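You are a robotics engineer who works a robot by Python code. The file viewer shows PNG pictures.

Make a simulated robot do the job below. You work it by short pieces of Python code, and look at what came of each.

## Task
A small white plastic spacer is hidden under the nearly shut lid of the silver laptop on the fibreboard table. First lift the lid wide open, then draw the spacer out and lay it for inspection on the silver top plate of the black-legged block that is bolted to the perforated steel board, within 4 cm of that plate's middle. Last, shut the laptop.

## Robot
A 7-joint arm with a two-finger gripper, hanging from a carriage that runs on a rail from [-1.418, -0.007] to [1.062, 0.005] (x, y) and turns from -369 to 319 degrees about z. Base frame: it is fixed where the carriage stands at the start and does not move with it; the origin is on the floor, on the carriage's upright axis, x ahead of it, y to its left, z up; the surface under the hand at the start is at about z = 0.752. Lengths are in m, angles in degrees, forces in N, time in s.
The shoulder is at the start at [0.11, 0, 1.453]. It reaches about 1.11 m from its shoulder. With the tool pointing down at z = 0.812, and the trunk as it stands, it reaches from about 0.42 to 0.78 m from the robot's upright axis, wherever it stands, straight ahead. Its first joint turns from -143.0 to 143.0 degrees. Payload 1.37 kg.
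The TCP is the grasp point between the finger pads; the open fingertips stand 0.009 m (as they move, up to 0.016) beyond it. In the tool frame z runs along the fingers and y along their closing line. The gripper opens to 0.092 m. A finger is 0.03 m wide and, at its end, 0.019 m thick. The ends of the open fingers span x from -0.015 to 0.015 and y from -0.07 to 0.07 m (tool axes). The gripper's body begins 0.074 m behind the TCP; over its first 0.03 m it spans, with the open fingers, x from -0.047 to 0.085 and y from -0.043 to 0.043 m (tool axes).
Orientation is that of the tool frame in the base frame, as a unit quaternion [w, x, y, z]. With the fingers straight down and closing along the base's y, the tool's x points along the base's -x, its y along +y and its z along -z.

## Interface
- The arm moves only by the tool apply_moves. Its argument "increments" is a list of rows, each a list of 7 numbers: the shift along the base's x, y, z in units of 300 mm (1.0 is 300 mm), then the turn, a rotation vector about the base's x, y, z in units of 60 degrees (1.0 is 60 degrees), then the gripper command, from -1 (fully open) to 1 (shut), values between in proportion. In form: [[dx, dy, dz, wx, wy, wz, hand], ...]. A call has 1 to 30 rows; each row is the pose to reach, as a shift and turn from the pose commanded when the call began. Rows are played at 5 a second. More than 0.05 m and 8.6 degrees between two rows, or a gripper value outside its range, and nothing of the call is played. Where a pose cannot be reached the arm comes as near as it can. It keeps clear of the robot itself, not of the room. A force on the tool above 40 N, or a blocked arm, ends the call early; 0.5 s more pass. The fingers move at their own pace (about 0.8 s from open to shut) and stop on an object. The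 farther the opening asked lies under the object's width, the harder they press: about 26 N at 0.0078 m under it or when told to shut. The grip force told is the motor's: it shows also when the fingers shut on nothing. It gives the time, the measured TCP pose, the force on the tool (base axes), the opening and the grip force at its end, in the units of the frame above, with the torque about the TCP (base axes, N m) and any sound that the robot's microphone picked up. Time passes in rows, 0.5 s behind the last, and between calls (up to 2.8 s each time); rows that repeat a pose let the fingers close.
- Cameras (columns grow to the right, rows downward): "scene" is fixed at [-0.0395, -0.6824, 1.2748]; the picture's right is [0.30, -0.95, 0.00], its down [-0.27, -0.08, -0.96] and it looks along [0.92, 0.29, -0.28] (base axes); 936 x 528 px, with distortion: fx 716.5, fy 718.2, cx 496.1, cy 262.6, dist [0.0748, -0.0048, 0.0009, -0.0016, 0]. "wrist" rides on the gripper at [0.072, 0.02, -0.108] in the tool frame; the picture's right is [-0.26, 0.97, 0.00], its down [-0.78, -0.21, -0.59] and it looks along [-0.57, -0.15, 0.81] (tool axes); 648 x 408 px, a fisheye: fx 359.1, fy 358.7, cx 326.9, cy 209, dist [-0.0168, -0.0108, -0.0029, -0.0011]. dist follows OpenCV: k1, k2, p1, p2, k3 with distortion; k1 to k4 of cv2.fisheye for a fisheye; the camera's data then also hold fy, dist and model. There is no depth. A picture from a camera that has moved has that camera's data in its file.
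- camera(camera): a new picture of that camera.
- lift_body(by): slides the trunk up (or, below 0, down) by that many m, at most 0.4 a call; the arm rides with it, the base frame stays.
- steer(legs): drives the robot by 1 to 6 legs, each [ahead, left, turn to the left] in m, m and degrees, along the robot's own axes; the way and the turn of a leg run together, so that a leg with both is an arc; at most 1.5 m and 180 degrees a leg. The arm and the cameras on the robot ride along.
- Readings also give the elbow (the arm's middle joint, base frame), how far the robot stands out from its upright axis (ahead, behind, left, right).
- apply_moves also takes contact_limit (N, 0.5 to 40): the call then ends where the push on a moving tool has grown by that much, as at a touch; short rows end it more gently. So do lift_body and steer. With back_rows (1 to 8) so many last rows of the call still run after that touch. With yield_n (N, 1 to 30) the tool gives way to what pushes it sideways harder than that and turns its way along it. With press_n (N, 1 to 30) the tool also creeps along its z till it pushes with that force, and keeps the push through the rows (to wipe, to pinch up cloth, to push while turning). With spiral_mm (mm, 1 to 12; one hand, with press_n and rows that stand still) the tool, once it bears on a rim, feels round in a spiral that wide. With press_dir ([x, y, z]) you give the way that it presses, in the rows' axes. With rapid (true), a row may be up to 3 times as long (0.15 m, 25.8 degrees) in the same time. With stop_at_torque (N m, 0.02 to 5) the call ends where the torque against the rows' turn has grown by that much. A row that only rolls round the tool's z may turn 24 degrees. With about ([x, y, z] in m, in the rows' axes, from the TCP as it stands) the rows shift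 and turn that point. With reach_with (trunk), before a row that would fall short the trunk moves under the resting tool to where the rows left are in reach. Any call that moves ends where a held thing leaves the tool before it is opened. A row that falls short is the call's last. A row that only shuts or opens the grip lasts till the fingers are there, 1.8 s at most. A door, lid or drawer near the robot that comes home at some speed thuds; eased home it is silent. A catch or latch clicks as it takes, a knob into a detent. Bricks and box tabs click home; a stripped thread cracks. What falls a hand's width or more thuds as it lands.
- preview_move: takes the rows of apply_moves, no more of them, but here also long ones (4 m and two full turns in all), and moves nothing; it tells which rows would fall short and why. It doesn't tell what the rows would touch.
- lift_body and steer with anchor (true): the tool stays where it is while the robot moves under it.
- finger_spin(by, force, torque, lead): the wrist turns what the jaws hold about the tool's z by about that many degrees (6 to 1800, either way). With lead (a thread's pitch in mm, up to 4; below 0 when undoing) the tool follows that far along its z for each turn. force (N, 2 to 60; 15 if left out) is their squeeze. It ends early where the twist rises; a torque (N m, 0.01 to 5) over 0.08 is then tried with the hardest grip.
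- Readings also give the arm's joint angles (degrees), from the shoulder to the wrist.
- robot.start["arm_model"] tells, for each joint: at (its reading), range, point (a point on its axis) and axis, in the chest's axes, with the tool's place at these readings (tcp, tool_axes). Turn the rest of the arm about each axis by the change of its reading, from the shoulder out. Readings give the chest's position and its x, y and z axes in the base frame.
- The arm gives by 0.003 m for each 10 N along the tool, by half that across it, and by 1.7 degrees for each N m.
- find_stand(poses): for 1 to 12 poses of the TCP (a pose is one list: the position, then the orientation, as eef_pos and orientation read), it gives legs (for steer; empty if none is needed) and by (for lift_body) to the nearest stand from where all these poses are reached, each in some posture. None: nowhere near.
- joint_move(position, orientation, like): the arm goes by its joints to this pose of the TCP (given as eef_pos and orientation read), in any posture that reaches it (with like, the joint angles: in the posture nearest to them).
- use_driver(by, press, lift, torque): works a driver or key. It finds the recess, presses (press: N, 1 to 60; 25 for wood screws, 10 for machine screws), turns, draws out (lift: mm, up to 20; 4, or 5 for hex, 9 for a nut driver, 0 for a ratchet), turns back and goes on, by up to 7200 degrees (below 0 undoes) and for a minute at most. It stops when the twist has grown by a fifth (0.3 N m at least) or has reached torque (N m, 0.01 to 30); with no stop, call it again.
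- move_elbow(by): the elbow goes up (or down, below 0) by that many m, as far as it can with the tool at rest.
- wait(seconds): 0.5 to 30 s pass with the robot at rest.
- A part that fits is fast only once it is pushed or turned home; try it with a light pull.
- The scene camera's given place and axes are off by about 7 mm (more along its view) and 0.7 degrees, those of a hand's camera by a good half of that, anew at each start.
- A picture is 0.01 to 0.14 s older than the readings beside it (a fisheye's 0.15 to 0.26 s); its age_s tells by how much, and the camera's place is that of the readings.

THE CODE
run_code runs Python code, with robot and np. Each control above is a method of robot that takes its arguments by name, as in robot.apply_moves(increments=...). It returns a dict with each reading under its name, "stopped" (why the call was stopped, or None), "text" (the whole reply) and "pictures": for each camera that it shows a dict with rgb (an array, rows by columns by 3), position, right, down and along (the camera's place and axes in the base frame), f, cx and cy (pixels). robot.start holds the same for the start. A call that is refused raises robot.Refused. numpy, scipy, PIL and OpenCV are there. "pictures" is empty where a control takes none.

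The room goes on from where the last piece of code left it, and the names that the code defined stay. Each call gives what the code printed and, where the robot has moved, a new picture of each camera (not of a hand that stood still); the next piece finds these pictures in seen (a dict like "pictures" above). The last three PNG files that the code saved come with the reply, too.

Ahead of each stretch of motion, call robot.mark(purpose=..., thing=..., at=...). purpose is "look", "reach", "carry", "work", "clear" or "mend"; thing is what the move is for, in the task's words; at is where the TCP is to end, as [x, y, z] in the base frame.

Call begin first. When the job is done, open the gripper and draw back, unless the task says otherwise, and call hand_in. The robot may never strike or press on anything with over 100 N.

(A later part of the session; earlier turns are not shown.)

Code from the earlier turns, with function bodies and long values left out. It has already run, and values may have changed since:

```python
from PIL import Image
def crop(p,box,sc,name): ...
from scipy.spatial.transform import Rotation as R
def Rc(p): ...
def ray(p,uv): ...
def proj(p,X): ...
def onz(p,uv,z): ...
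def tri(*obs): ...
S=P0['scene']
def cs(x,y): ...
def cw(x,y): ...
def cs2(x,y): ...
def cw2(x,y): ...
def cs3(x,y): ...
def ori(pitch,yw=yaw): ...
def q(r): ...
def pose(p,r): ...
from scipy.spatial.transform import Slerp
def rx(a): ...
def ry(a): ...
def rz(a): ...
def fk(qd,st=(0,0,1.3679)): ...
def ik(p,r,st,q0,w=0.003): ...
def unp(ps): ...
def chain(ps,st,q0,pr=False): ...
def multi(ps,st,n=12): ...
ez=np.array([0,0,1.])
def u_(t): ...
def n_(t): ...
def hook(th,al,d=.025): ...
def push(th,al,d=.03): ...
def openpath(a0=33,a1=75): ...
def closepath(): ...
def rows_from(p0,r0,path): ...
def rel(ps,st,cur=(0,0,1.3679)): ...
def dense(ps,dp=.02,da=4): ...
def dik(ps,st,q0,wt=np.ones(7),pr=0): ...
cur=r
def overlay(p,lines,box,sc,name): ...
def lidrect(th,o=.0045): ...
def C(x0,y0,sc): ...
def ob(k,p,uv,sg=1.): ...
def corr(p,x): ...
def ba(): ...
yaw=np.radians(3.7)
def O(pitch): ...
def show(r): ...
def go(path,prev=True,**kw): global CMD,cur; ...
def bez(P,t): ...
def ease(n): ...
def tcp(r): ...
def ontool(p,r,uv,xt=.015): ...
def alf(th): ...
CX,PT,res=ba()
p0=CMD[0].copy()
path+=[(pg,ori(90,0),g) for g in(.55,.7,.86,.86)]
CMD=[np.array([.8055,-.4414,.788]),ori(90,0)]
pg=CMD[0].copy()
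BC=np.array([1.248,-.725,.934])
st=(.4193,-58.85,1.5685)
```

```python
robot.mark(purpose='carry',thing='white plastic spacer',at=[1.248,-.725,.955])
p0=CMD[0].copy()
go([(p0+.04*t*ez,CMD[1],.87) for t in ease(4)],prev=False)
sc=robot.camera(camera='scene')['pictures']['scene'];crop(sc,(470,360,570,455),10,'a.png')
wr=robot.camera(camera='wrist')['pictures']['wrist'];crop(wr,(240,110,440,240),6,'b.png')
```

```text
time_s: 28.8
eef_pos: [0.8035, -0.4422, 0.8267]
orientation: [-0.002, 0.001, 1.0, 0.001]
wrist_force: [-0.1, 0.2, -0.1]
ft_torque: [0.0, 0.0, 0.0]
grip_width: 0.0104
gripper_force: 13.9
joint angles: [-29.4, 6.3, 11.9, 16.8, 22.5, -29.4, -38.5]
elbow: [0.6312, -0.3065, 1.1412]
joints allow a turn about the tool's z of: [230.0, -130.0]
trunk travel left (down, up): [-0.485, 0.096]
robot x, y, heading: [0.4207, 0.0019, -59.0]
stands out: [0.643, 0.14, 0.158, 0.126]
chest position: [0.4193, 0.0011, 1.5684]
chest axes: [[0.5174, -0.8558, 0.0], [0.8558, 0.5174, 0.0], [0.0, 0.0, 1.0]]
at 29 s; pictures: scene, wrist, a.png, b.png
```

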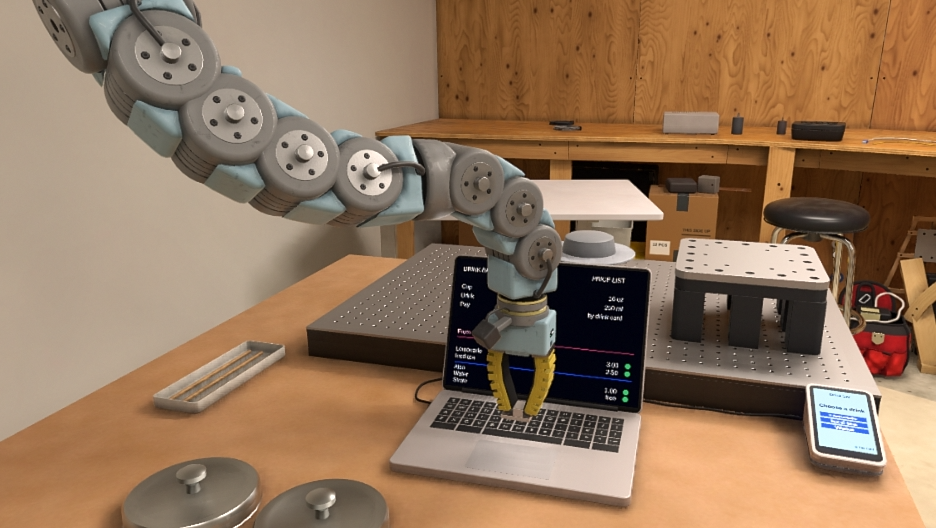

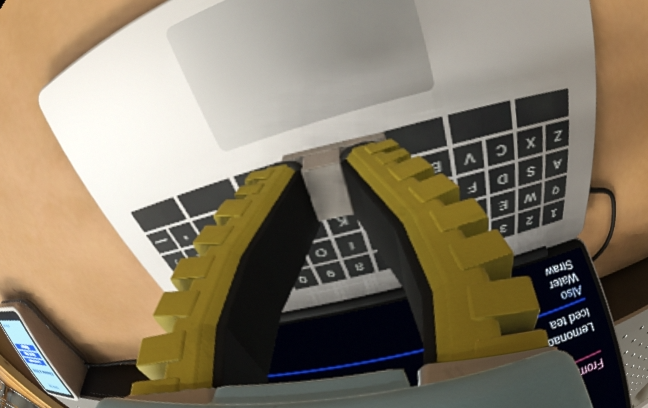

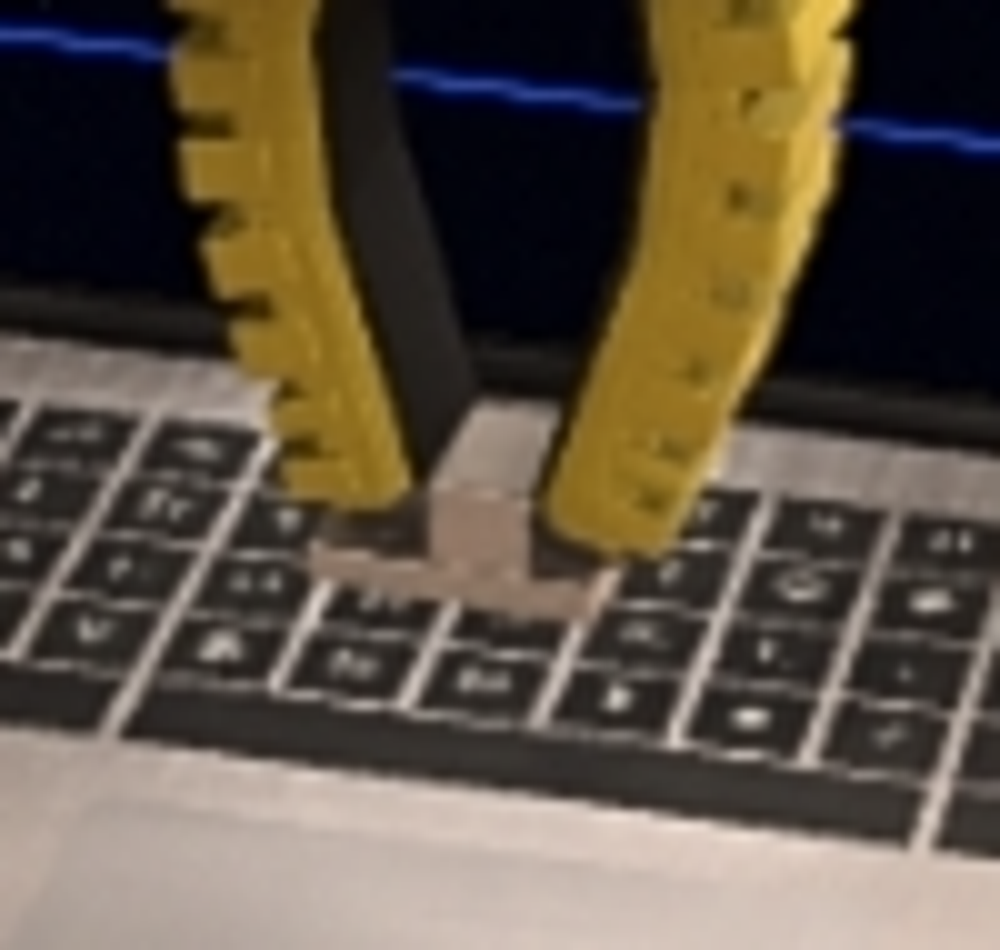

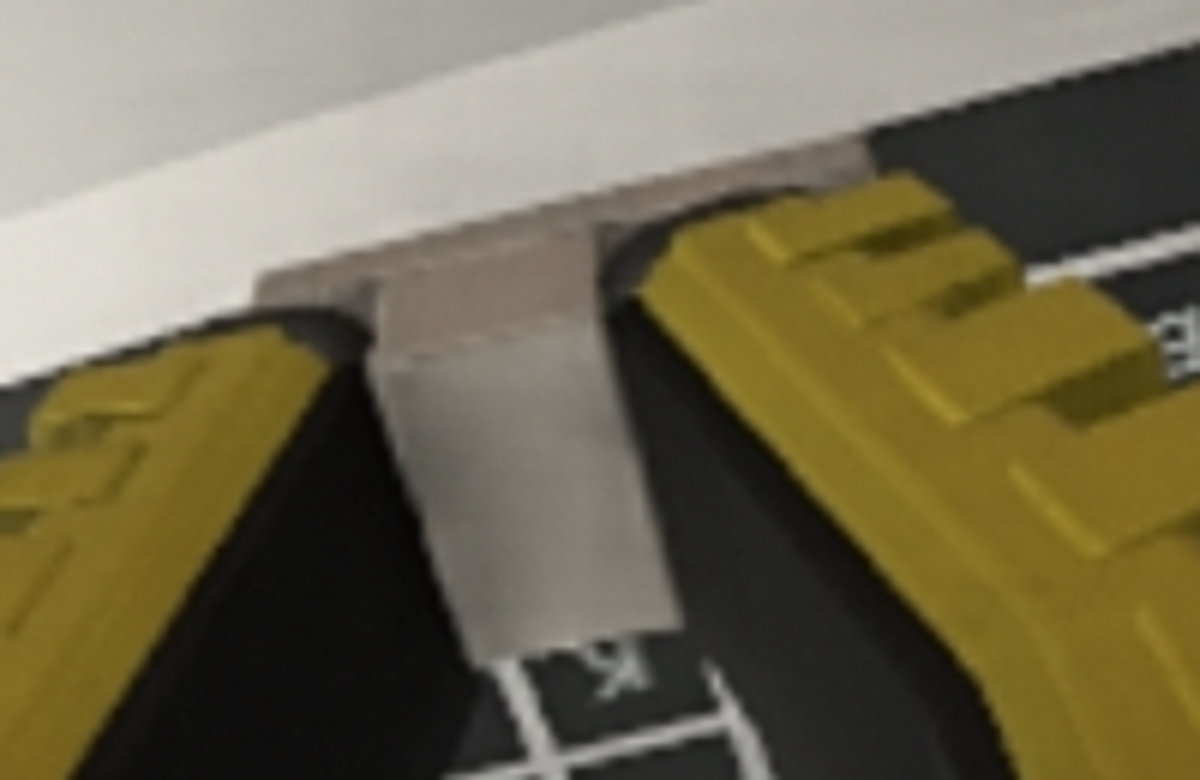

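```python
robot.mark(purpose='carry',thing='white plastic spacer',at=[1.248,-.725,.955])
CMD[0]=np.array([.8042,-.442,.827])
dx=.625
pe=np.array([BC[0]-dx,BC[1]-.003,1.01])
ctrl=[CMD[0],CMD[0]+[-.02,-.02,.07],pe+[.03,.1,-.03],pe]
r=go([(bez(ctrl,t),CMD[1],.87) for t in ease(15)])
if r and not r['stopped'] and r['grip_width']>.009 and r['eef_pos'][2]>1.0:
    h=np.radians(-r['robot x, y, heading'][2]+.28)
    cur=robot.steer(legs=[[float(dx*np.cos(h)),float(dx*np.sin(h)),0]]);print(cur['text'])
```

```text
preview: every row is in reach
time_s: 32.3
eef_pos: [0.6237, -0.7282, 1.0108]
orientation: [-0.002, 0.001, 1.0, 0.001]
wrist_force: [0.3, 0.4, -1.0]
ft_torque: [-0.01, 0.01, -0.05]
grip_width: 0.0104
gripper_force: 13.6
joint angles: [-10.1, 20.4, 18.6, 5.6, 16.8, -29.7, -82.8]
elbow: [0.5978, -0.5075, 1.3191]
joints allow a turn about the tool's z of: [260.0, -90.0]
trunk travel left (down, up): [-0.485, 0.096]
robot x, y, heading: [0.4207, 0.0019, -59.0]
stands out: [0.796, 0.14, 0.1, 0.278]
chest position: [0.4193, 0.0011, 1.5684]
chest axes: [[0.5174, -0.8558, -0.0001], [0.8558, 0.5174, 0.0], [0.0, 0.0, 1.0]]
time_s: 35.8
eef_pos: [1.243, -0.7227, 1.0102]
orientation: [-0.001, -0.004, 1.0, -0.001]
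wrist_force: [-0.2, -0.6, -0.1]
ft_torque: [0.01, 0.02, 0.0]
grip_width: 0.0104
gripper_force: 13.3
joint angles: [-10.1, 20.5, 18.6, 5.6, 16.7, -29.6, -82.8]
elbow: [1.2156, -0.5083, 1.3218]
trunk travel left (down, up): [-0.485, 0.096]
robot x, y, heading: [1.038, 0.0072, -58.5]
stands out: [0.796, 0.14, 0.1, 0.278]
chest position: [1.0356, 0.0062, 1.5674]
chest axes: [[0.5226, -0.8526, 0.0], [0.8526, 0.5226, -0.0001], [0.0001, 0.0, 1.0]]
at 36 s; pictures: scene, wrist
```

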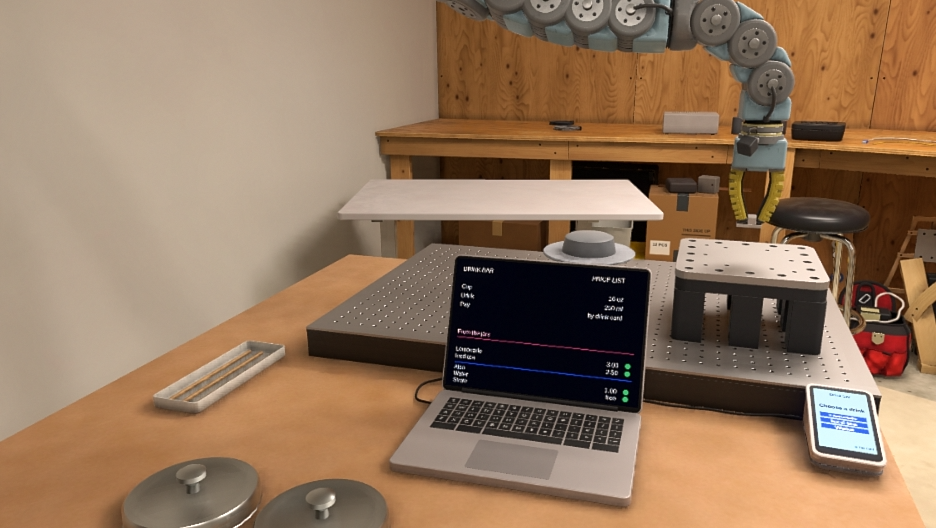

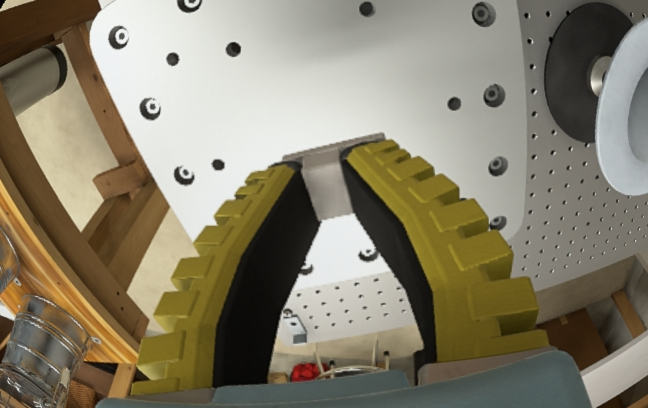

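```python
P9=dict(seen);W9=P9['wrist'];R9=cur
w=corr(W9,CX)
for k in PT:
    if k[0]=='h':print(k,proj(w,PT[k]))
ob('hFR',W9,(118.5,37.5),.8);ob('hML',W9,(493.5,95.5),.8);ob('hMR',W9,(183.5,175),.8);ob('hBM',W9,(368,254),1)
CX,PT,res=ba();print(CX)
for k in PT:
    if k[0]=='h':print(k,PT[k])
BC=(PT['hML']+PT['hMR']+PT['hFM']+PT['hBM'])/4;print(BC, PT['spL'],PT['spR'])
CMD=list(tcp(cur));CMD[0]=np.array(W9['position'])-CMD[1].apply([.0718,.0195,-.1084]);print(CMD[0])
pe=np.array([BC[0],BC[1],.948])
print(robot.preview_move(increments=rows_from(*CMD,[(CMD[0]+(pe-CMD[0])*t,CMD[1],.87) for t in np.linspace(.1,1,10)]))['text'])
```

```text
hFL [[459.5577 -77.4572]]
hFM [[269.1804 -39.5013]]
hFR [[110.5467  34.3682]]
hBR [[238.8904 276.8539]]
hBM [[364.8401 252.5297]]
hML [[491.2934  90.6434]]
hMR [[176.8591 172.274 ]]
[ 0.0014  0.0004  0.0049 -0.001  -0.0066 -0.0052 -0.0034  0.      0.0077  0.005   0.0026 -0.0036]
hFL [ 1.1531 -0.6311  0.9319]
hFM [ 1.156  -0.7264  0.9317]
hFR [ 1.1589 -0.8207  0.9317]
hBR [ 1.3459 -0.8151  0.9322]
hBM [ 1.3445 -0.7208  0.932 ]
hML [ 1.2483 -0.6288  0.9313]
hMR [ 1.2529 -0.818   0.9318]
[ 1.2504 -0.7235  0.9317] [ 0.7903 -0.4179  0.7683] [ 0.7918 -0.4568  0.768 ]
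[ 1.2424 -0.7211  1.0106]
every row is in reach
at 36 s; pictures: scene, wrist
```

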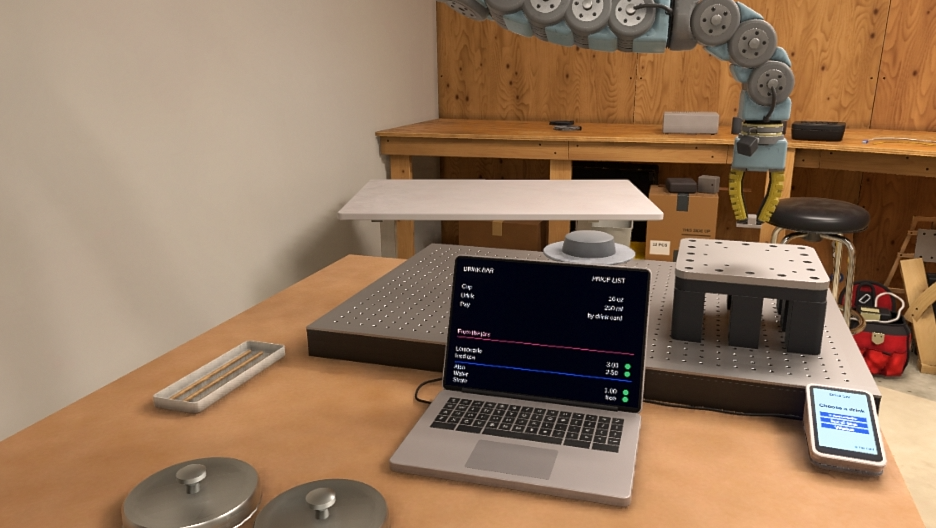

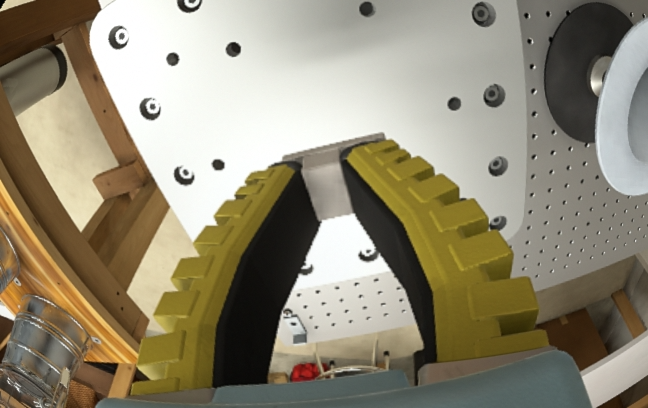

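```python
robot.mark(purpose='carry',thing='white plastic spacer',at=[1.25,-.724,.952])
p0=CMD[0].copy();path=[]
for z in list(np.linspace(p0[2],.96,11)[1:])+list(np.arange(.9575,.945,-.002)):
    t=min(1,(p0[2]-z)/.04);p=p0+(np.array([1.25,-.724,0])-p0)*t;p[2]=z;path.append((p,CMD[1],.87))
go(path,prev=False,contact_limit=3);
```

```text
time_s: 39.5
eef_pos: [1.2509, -0.7259, 0.9533]
orientation: [-0.002, -0.002, 1.0, 0.001]
wrist_force: [0.8, 0.6, 1.9]
ft_torque: [0.0, 0.05, 0.02]
grip_width: 0.0108
gripper_force: 13.8
joint angles: [9.5, 22.9, 5.1, 0.6, 3.7, -23.9, -79.0]
elbow: [1.2133, -0.5317, 1.3156]
joints allow a turn about the tool's z of: [250.0, -90.0]
trunk travel left (down, up): [-0.485, 0.096]
robot x, y, heading: [1.0384, 0.0073, -58.5]
stands out: [0.801, 0.14, 0.1, 0.273]
chest position: [1.0359, 0.0062, 1.5674]
chest axes: [[0.5226, -0.8526, 0.0001], [0.8526, 0.5226, -0.0001], [0.0, 0.0001, 1.0]]
stopped in row 16: the force on the tool changed by as much as was asked; the commanded pose now lies on the row's line, as far along as the tool got
at 39 s; pictures: scene, wrist
```

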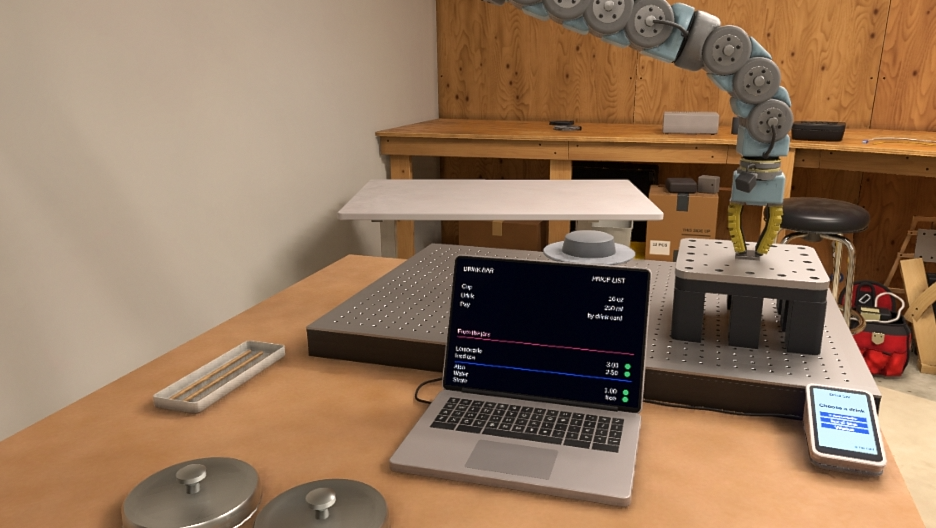

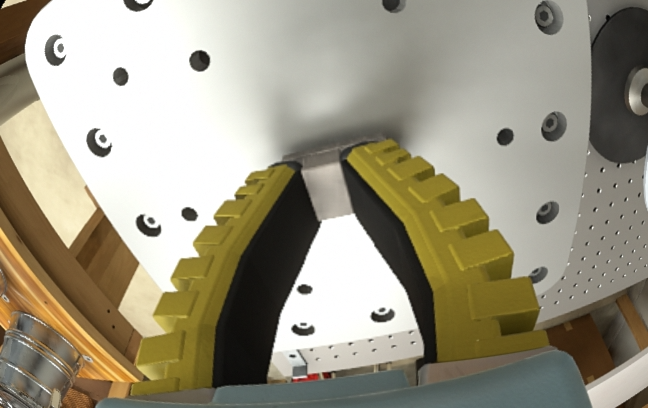

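```python
TIP=.015
st=(1.0359,-58.5,1.5674)
for ret in([1.24,-.69,1.04],[1.25,-.70,1.04],[1.23,-.66,1.03]):
    ret=np.array(ret)
    m,e,x=dik(dense([pose(CMD[0]-[0,.006,0],CMD[1]),pose(ret-[0,.006,0],CMD[1])]),st,cur['joint angles'])
    v=ret[:2]-[1.0359,.006];rad=np.linalg.norm(v);az=np.degrees(np.arctan2(v[1],v[0]))
    T=np.array([1.09,-.46]);xc=T[0]-np.sqrt(rad**2-(T[1]-.002)**2);az2=np.degrees(np.arctan2(T[1]-.002,T[0]-xc));tn=az2-az
    print(ret,m,e,'xc',xc,'turn',tn)
    for ae in(90,80,70):
        al=lambda th:float(np.interp(th,[0,60,115],[ae,ae,90]))
        ps=[pose([*T,ret[2]],ori(90,np.radians(tn))),pose([1.05,-.43,1.0],O(90)),pose(push(116,90),O(90))]+[pose(push(th,al(th)),O(al(th))) for th in np.linspace(112,-2,14)]
        print('  ',ae,dik(dense(ps),(xc,-58.5+tn,1.5674),x))
```

```text
[ 1.24 -0.69  1.04] 0.88 0.0001 xc 0.5308678063284141 turn 34.0901196832839
   90 (1.0, 0.3796, array([ 41.4055,  26.0979,   4.2261, -17.    , -83.0108,   0.7578,   5.9981]))
   80 (1.0, 1.3706, array([-141.    ,   37.    ,   36.    ,  -17.    , -164.    ,  -39.    ,  133.5003]))
   70 (1.0, 1.3464, array([-141.    ,   37.    ,   36.    ,  -17.    , -164.    ,  -39.    ,  137.6886]))
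[ 1.25 -0.7   1.04] 0.8 0.0001 xc 0.514821062624856 turn 34.35724802561752
   90 (1.0, 0.2847, array([ 65.6366,  24.5253, -12.0402, -16.6347, -38.5165,  -3.5613, -32.2411]))
   80 (1.0, 0.3895, array([ 47.5231,  25.3756,   3.6062, -17.    , -96.1524,   3.9013,  14.0701]))
   70 (1.0, 0.4602, array([ 58.1031,  24.7437,   1.2402, -17.    , -95.3113,   6.9183,   7.4618]))
[ 1.23 -0.66  1.03] 1.0 0.0266 xc 0.5725187829495646 turn 31.993656344648556
   90 (1.0, 1.3966, array([-141.    ,   37.    ,   36.    ,  -17.    , -164.    ,  -39.    ,  125.9927]))
   80 (1.0, 1.3706, array([-141.    ,   37.    ,   36.    ,  -17.    , -164.    ,  -39.    ,  130.5763]))
   70 (1.0, 1.3465, array([-141.    ,   37.    ,   36.    ,  -17.    , -164.    ,  -39.    ,  135.0111]))
at 39 s; pictures: none, as the robot has not moved
```

```python
def trial(ret,xc,tn,ae,dz=0):
    ret=np.array(ret);st2=(xc,-58.5+tn,1.5674+dz)
    al=lambda th:float(np.interp(th,[0,60,115],[ae,ae,90]))
    ps=[pose([1.06,-.43,1.02],O(90)),pose(push(116,90),O(90))]+[pose(push(th,al(th)),O(al(th))) for th in np.linspace(112,-2,18)]
    path=[(CMD[0]+.03*ez,CMD[1],.4),(ret,CMD[1],.4)]+[(*rel(p,st2,st),1) for p in ps]
    return robot.preview_move(increments=rows_from(*CMD,path))['text']
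for ret,xc,tn in[([1.25,-.725,1.04],.47,35),([1.25,-.70,1.04],.51,34),([1.25,-.725,1.04],.44,36)]:
    for ae in(90,80):
        print(ret,xc,tn,ae,trial(ret,xc,tn,ae))
```

```text
[1.25, -0.725, 1.04] 0.47 35 90 every row is in reach
[1.25, -0.725, 1.04] 0.47 35 80 every row is in reach
[1.25, -0.7, 1.04] 0.51 34 90 every row is in reach
[1.25, -0.7, 1.04] 0.51 34 80 every row is in reach
[1.25, -0.725, 1.04] 0.44 36 90 every row is in reach
[1.25, -0.725, 1.04] 0.44 36 80 every row is in reach
at 39 s; pictures: scene, wrist
```

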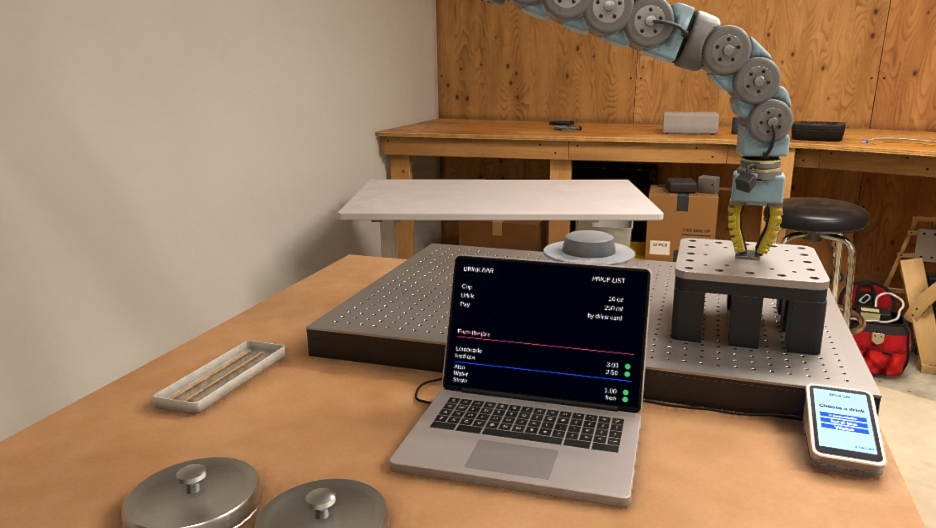

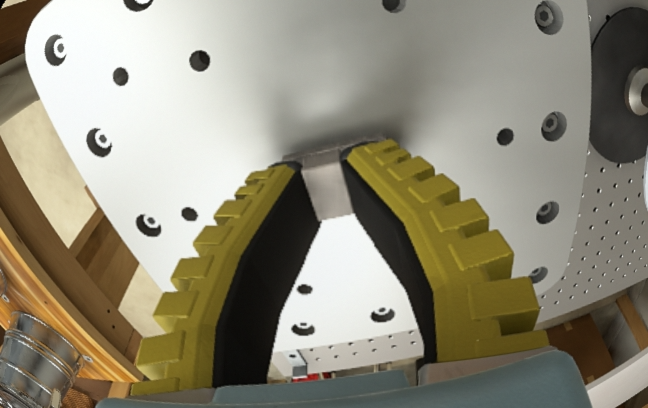

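```python
p0=CMD[0].copy()
robot.mark(purpose='clear',thing='white plastic spacer',at=[1.251,-.725,1.04])
path=[(p0+d*ez,CMD[1],g) for d,g in((0,.72),(.001,.58),(.002,.45),(.004,.4))]
path+=[(p0+(.004+.083*t)*ez,CMD[1],.4) for t in ease(6)]
go(path,prev=False);
```

```text
time_s: 41.9
eef_pos: [1.2504, -0.7265, 1.0391]
orientation: [-0.002, -0.002, 1.0, 0.001]
wrist_force: [-0.1, 0.6, -0.4]
ft_torque: [0.01, 0.0, 0.0]
grip_width: 0.0264
gripper_force: 2.9
joint angles: [5.3, 31.8, 9.1, -10.2, -2.3, -18.2, -80.8]
elbow: [1.2222, -0.5648, 1.4484]
joints allow a turn about the tool's z of: [260.0, -100.0]
trunk travel left (down, up): [-0.485, 0.096]
robot x, y, heading: [1.0384, 0.0073, -58.5]
stands out: [0.8, 0.14, 0.1, 0.274]
chest position: [1.036, 0.0063, 1.5676]
chest axes: [[0.5227, -0.8525, 0.0], [0.8525, 0.5227, 0.0], [0.0, 0.0, 1.0]]
at 42 s; pictures: scene, wrist
```

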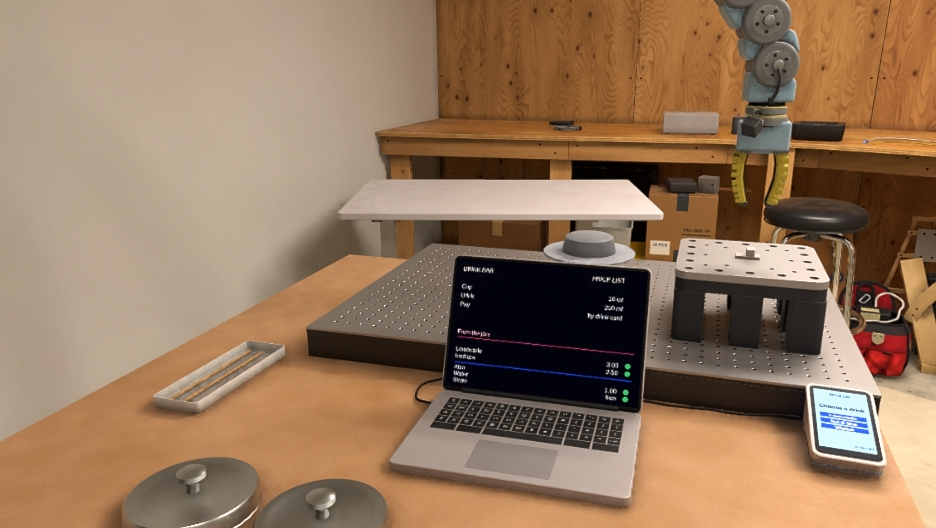

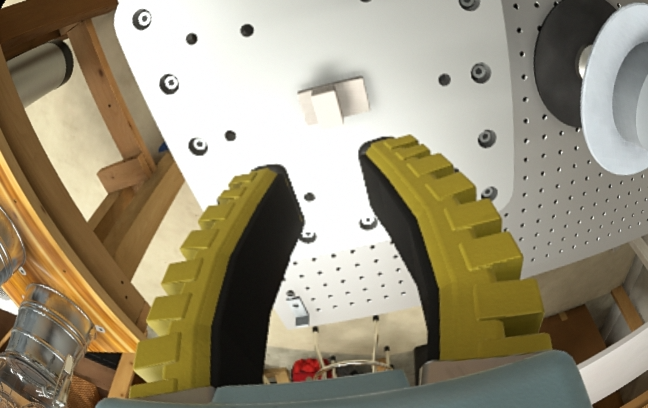

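```python
P10=dict(seen);w=corr(P10['wrist'],CX)
print('spacer',np.mean([onz(w,uv,.936) for uv in[(297,91),(364,76),(369,110),(307,125)]],0),'plate middle',(onz(w,(481,73),.932)+onz(w,(198,146),.932))/2)
xc,tn=.46,36
st=(1.036,-58.5,1.5676);st2=(xc,-58.5+tn,1.5676)
ps=[pose([1.055,-.43,1.0],O(90)),pose(push(116,90),O(90))]+[pose(push(th,90),O(90)) for th in np.linspace(112,-2,24)]
pv=robot.preview_move(increments=rows_from(*CMD,[(*rel(p,st2,st),1) for p in ps]))['text'];print(pv)
if pv.startswith('every'):
    robot.mark(purpose='reach',thing='laptop lid',at=[float(v) for v in push(113,90)])
    th=np.radians(tn);k=(th/2)/np.sin(th/2)*(1.038-xc);a=np.radians(180.28+58.5-tn/2)
    cur=robot.steer(legs=[[float(k*np.cos(a)),float(k*np.sin(a)),tn]]);print(cur['text'])
```

```text
spacer [ 1.2494 -0.7222  0.936 ] plate middle [ 1.2535 -0.7229  0.932 ]
every row is in reach
time_s: 45.3
eef_pos: [1.0512, -0.4771, 1.0389]
orientation: [-0.002, -0.3, 0.954, 0.0]
wrist_force: [-0.1, 1.1, -0.4]
ft_torque: [0.03, -0.01, -0.05]
grip_width: 0.0264
gripper_force: 2.7
joint angles: [5.3, 31.8, 9.1, -10.2, -2.3, -18.2, -80.8]
elbow: [0.9366, -0.3539, 1.4444]
trunk travel left (down, up): [-0.485, 0.096]
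robot x, y, heading: [0.4563, 0.0015, -24.0]
stands out: [0.8, 0.14, 0.1, 0.274]
chest position: [0.4559, 0.0026, 1.5688]
chest axes: [[0.9149, -0.4037, 0.0001], [0.4037, 0.9149, 0.0], [-0.0001, 0.0, 1.0]]
at 45 s; pictures: scene, wrist
```

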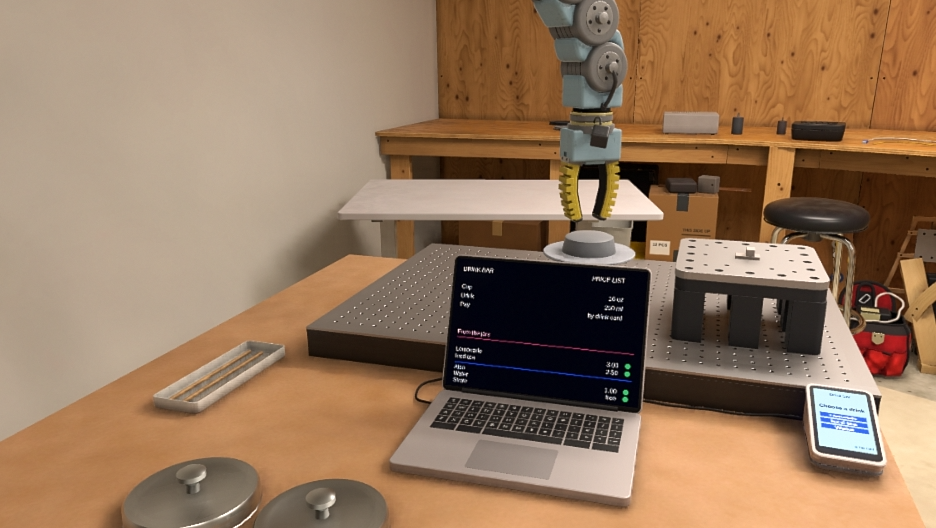

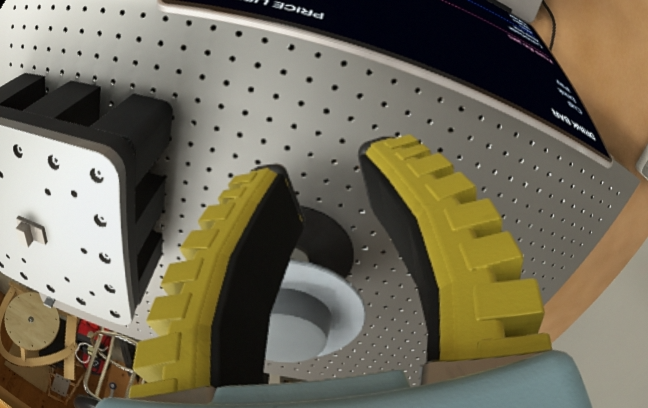

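```python
P11=dict(seen);w=corr(P11['wrist'],CX);sc=corr(P11['scene'],CX);d=C(370,220,4)
print(tri((w,(615,166)),(sc,d(337,139))),tri((w,(157,3)),(sc,d(1125,193))))
print(lidrect(111))
CMD=list(tcp(cur));CMD[0]=np.array(P11['wrist']['position'])-CMD[1].apply([.0718,.0195,-.1084]);print(CMD[0],CMD[1].as_euler('xyz',degrees=True))
print(push(116,90),push(111,90),push(0,90))
overlay(w,[(lidrect(111),(255,0,0))],(100,0,648,200),3,'a.png')
for k in('lidFL','lidFR','lidBL','lidBR','baseFL','baseFR','keyL','keyR'):print(k,PT[k])
```

```text
(array([ 0.9977, -0.2748,  0.9633]), [0.0001, 0.0001]) (array([ 1.0152, -0.5833,  0.9653]), [0.0005, 0.0005])
[array([ 0.9212, -0.2806,  0.7664]), array([ 0.9976, -0.2756,  0.9657]), array([ 1.0175, -0.584 ,  0.9657]), array([ 0.9412, -0.5889,  0.7664]), array([ 0.9212, -0.2806,  0.7664])]
[ 1.0509 -0.476   1.0384] [ 179.9313   -0.2186 -145.0868]
[ 1.0399 -0.4277  0.9427] [ 1.023  -0.4288  0.9505] [ 0.7589 -0.4459  0.788 ]
lidFL [ 0.7107 -0.2951  0.8316]
lidFR [ 0.734  -0.6026  0.8296]
lidBL [ 0.9156 -0.2825  0.7742]
lidBR [ 0.937  -0.5909  0.7731]
baseFL [ 0.7033 -0.2962  0.7672]
baseFR [ 0.7246 -0.6025  0.7645]
keyL [ 0.8032 -0.3108  0.7664]
keyR [ 0.8193 -0.5748  0.7671]
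at 45 s; pictures: a.png
```

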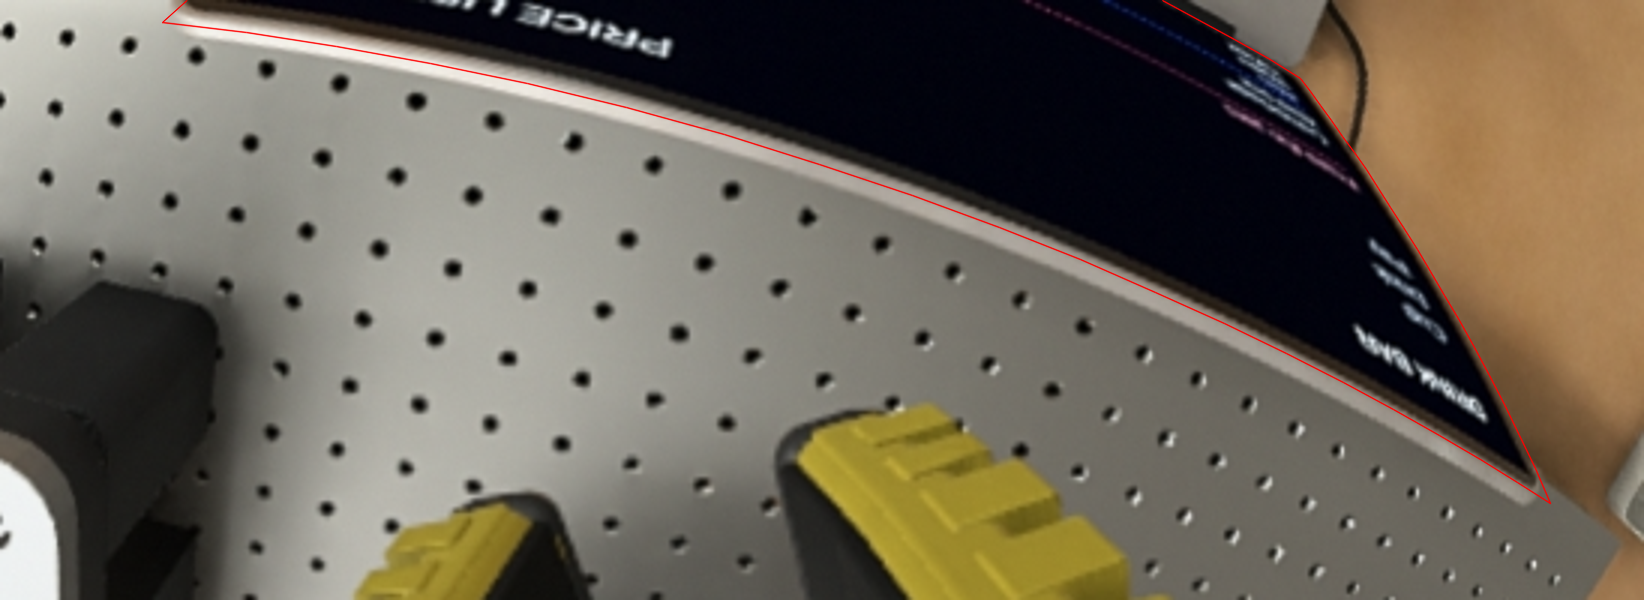

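```python
pe=push(115,90);p0=CMD[0].copy();sl=Slerp([0,1],R.concatenate([CMD[1],O(90)]))
ctrl=[p0,pe+[.016,0,.06],pe+[.014,0,.01],pe]
fr=[.08,.26,.48,.70,.88,.97,1,1]
path1=[(bez(ctrl,t),sl(f),.4) for t,f in zip(ease(8),fr)]
path2=[(push(th,90),O(90),.4) for th in 115+(14-115)*ease(26)]
pv=robot.preview_move(increments=rows_from(*CMD,path1+path2[1::2]+[(push(-2,90),O(90),.4)]))['text'];print(pv)
if pv.startswith('every'):
    robot.mark(purpose='reach',thing='laptop lid',at=[float(v) for v in pe])
    r=go(path1,prev=False)
    if not r['stopped'] and np.linalg.norm(np.array(r['eef_pos'])-pe)<.006 and np.linalg.norm(r['wrist_force'])<4:
        robot.mark(purpose='work',thing='laptop lid',at=[float(v) for v in push(0,90)])
        go(path2,prev=False)
```

```text
every row is in reach
time_s: 47.3
eef_pos: [1.0368, -0.4287, 0.9449]
orientation: [-0.001, -0.034, 0.999, 0.0]
wrist_force: [-0.1, 0.4, 0.4]
ft_torque: [0.03, -0.01, -0.04]
grip_width: 0.0264
gripper_force: 3.0
joint angles: [-2.9, 28.1, 12.3, -9.3, 3.2, -15.9, -51.5]
elbow: [0.9322, -0.3163, 1.3711]
joints allow a turn about the tool's z of: [220.0, -140.0]
trunk travel left (down, up): [-0.485, 0.096]
robot x, y, heading: [0.456, 0.0015, -24.0]
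stands out: [0.768, 0.14, 0.1, 0.221]
chest position: [0.4556, 0.0026, 1.5688]
chest axes: [[0.915, -0.4036, 0.0], [0.4036, 0.915, 0.0], [0.0, 0.0, 1.0]]
time_s: 52.9
eef_pos: [0.7662, -0.4456, 0.8331]
orientation: [0.0, -0.035, 0.999, 0.0]
wrist_force: [0.4, 0.3, 0.1]
ft_torque: [0.01, 0.02, 0.03]
grip_width: 0.0264
gripper_force: 3.6
joint angles: [-12.0, 23.2, 29.8, -13.1, 34.4, -10.6, -103.8]
elbow: [0.7818, -0.3423, 1.2878]
joints allow a turn about the tool's z of: [270.0, -70.0]
trunk travel left (down, up): [-0.485, 0.096]
robot x, y, heading: [0.456, 0.0015, -24.0]
stands out: [0.518, 0.14, 0.104, 0.344]
chest position: [0.4583, 0.0021, 1.5662]
chest axes: [[0.915, -0.4036, 0.0], [0.4036, 0.915, 0.0001], [0.0, -0.0001, 1.0]]
at 53 s; pictures: scene, wrist
```

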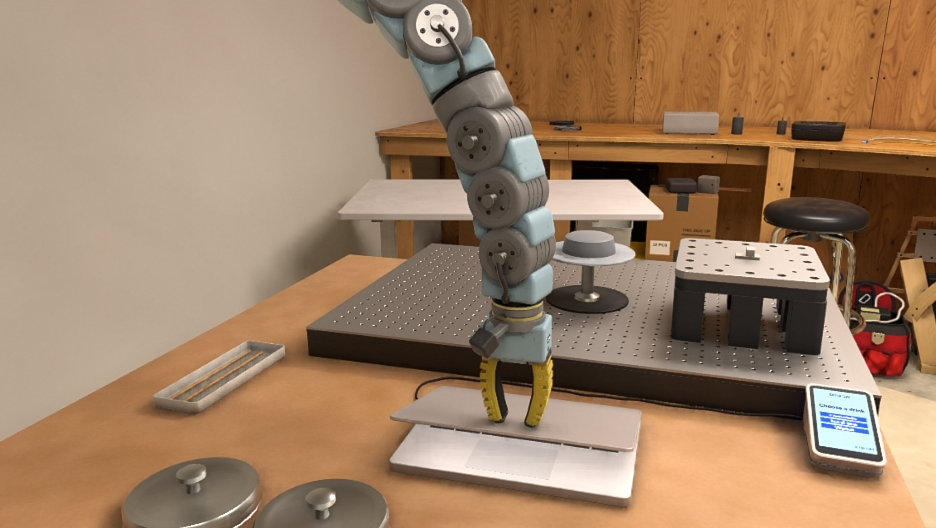

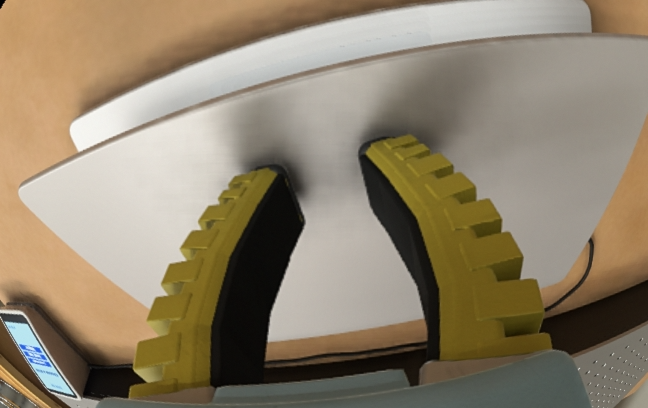

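```python
robot.mark(purpose='work',thing='laptop lid',at=[float(v) for v in push(0,90)])
ths=list(np.linspace(14,2,9)[1:])+list(np.arange(1.3,-1.9,-.6))
go([(push(th,90),O(90),.4) for th in ths],contact_limit=7)
sc=robot.camera(camera='scene')['pictures']['scene'];crop(sc,(370,360,670,520),5,'a.png')
```

```text
preview: every row is in reach
time_s: 56.2
eef_pos: [0.7585, -0.4466, 0.7874]
orientation: [0.0, -0.035, 0.999, 0.0]
wrist_force: [0.3, -0.3, 1.2]
ft_torque: [0.01, 0.02, 0.01]
grip_width: 0.0264
gripper_force: 3.2
joint angles: [-7.0, 20.1, 24.2, -10.7, 41.7, -11.2, -101.7]
elbow: [0.7723, -0.3376, 1.2369]
joints allow a turn about the tool's z of: [270.0, -90.0]
trunk travel left (down, up): [-0.484, 0.097]
robot x, y, heading: [0.456, 0.0015, -24.0]
stands out: [0.513, 0.14, 0.1, 0.348]
chest position: [0.4583, 0.0021, 1.5662]
chest axes: [[0.915, -0.4035, 0.0001], [0.4035, 0.915, 0.0], [-0.0001, 0.0, 1.0]]
stopped in row 14: the force on the tool changed by as much as was asked; the commanded pose now lies on the row's line, as far along as the tool got
at 56 s; pictures: scene, wrist, a.png
```

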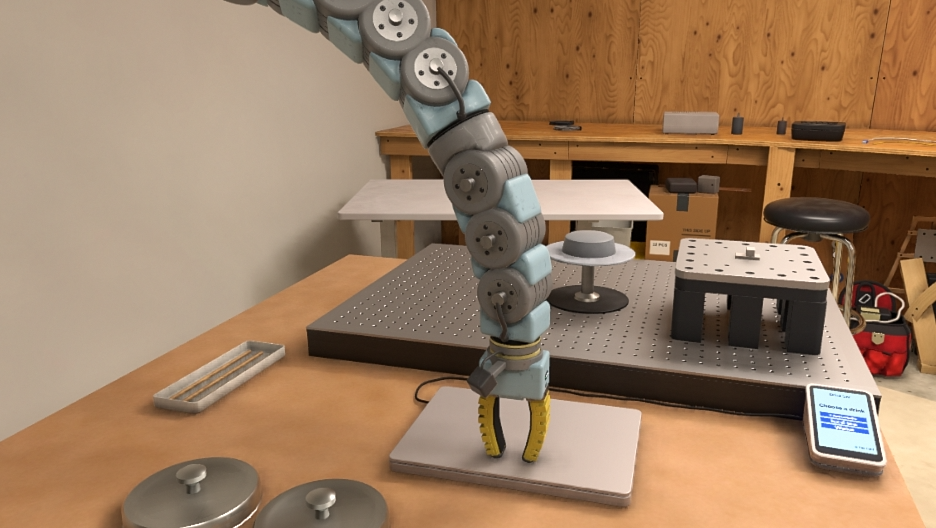

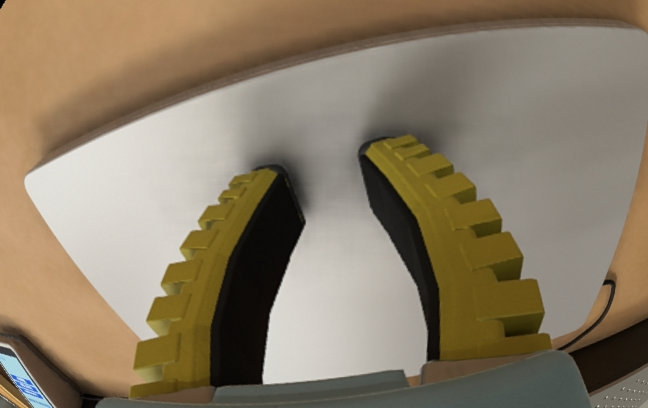

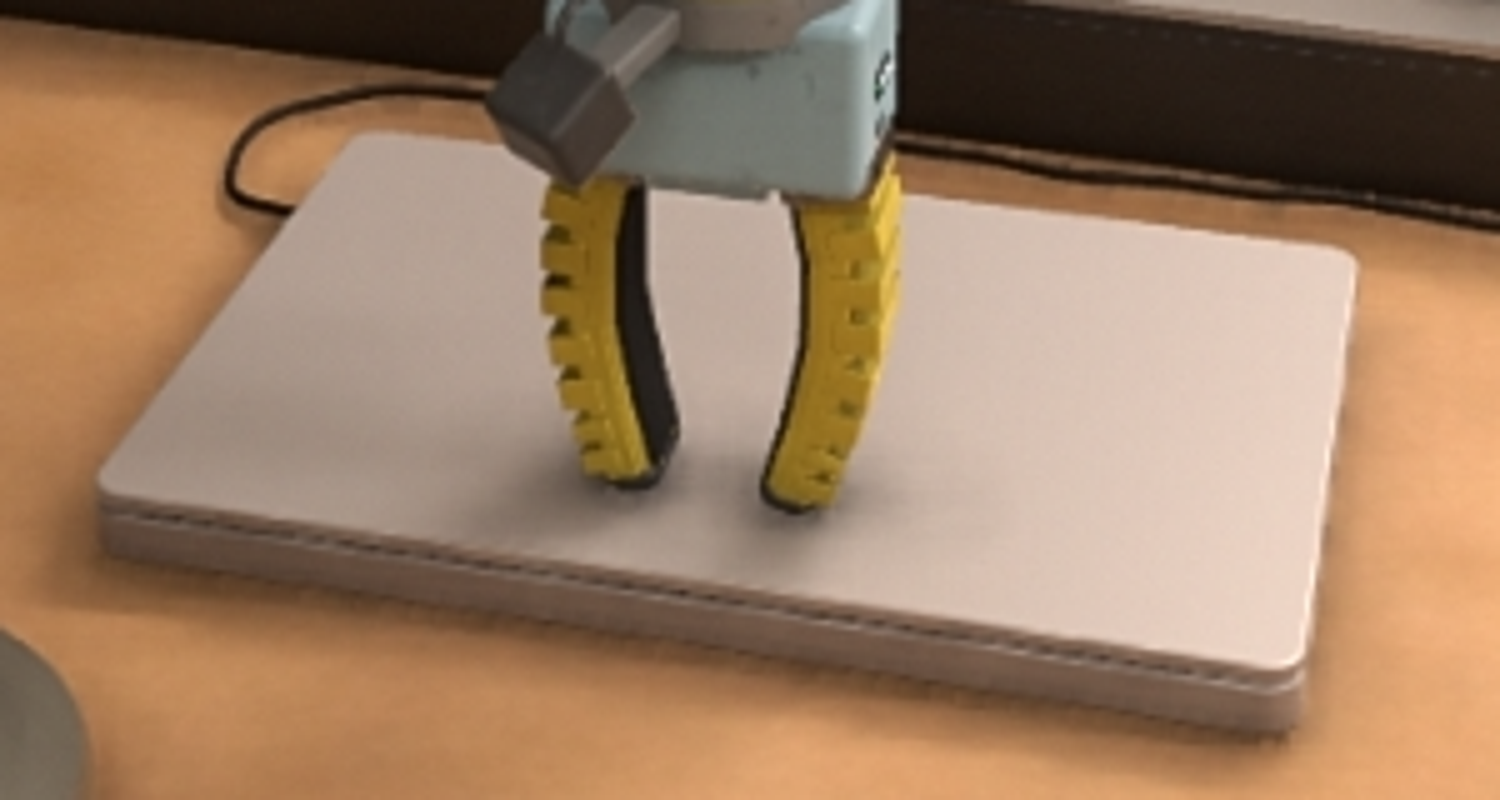

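```python
p0=CMD[0].copy()
for off in([0,0,.13],[0,-.04,.13],[.02,-.08,.13]):
    pe=p0+off
    path=[(bez([p0,p0+.07*ez,pe],t),CMD[1],g) for t,g in zip(ease(8),(.4,.4,.1,-.3,-.7,-1,-1,-1))]
    pv=robot.preview_move(increments=rows_from(*CMD,path))['text'];print(off,pv)
    if pv.startswith('every'):
        robot.mark(purpose='clear',thing='laptop lid',at=[float(v) for v in pe])
        go(path,prev=False);break
sc=robot.camera(camera='scene')['pictures']['scene'];crop(sc,(370,360,670,520),5,'a.png');crop(sc,(650,210,860,370),6,'b.png')
Image.fromarray(np.clip(np.abs(sc['rgb'].astype(int)-S['rgb'])*3,0,255).astype(np.uint8)).save('c.png')
```

```text
[0, 0, 0.13] would fall short: row 6, 7, 8 (row 6: joint 3, 4 at its end (1 is at the shoulder); short by 0.008 m and 0.0 degrees; another posture of the arm reaches the last pose; with reach_with the robot looks for a place from which the rows are in reach)
[0, -0.04, 0.13] every row is in reach
time_s: 58.2
eef_pos: [0.7579, -0.4861, 0.9153]
orientation: [-0.001, -0.034, 0.999, -0.001]
wrist_force: [0.0, 0.6, 0.5]
ft_torque: [-0.02, 0.01, 0.01]
grip_width: 0.0919
gripper_force: 0.0
joint angles: [-8.3, 29.3, 36.2, -14.4, 3.4, -10.5, -94.7]
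elbow: [0.7569, -0.3826, 1.3708]
joints allow a turn about the tool's z of: [260.0, -80.0]
trunk travel left (down, up): [-0.484, 0.097]
robot x, y, heading: [0.456, 0.0015, -24.0]
stands out: [0.532, 0.14, 0.1, 0.395]
chest position: [0.4582, 0.0021, 1.5665]
chest axes: [[0.915, -0.4036, 0.0], [0.4036, 0.915, 0.0], [0.0, 0.0, 1.0]]
at 58 s; pictures: scene, wrist, a.png, b.png, c.png
```

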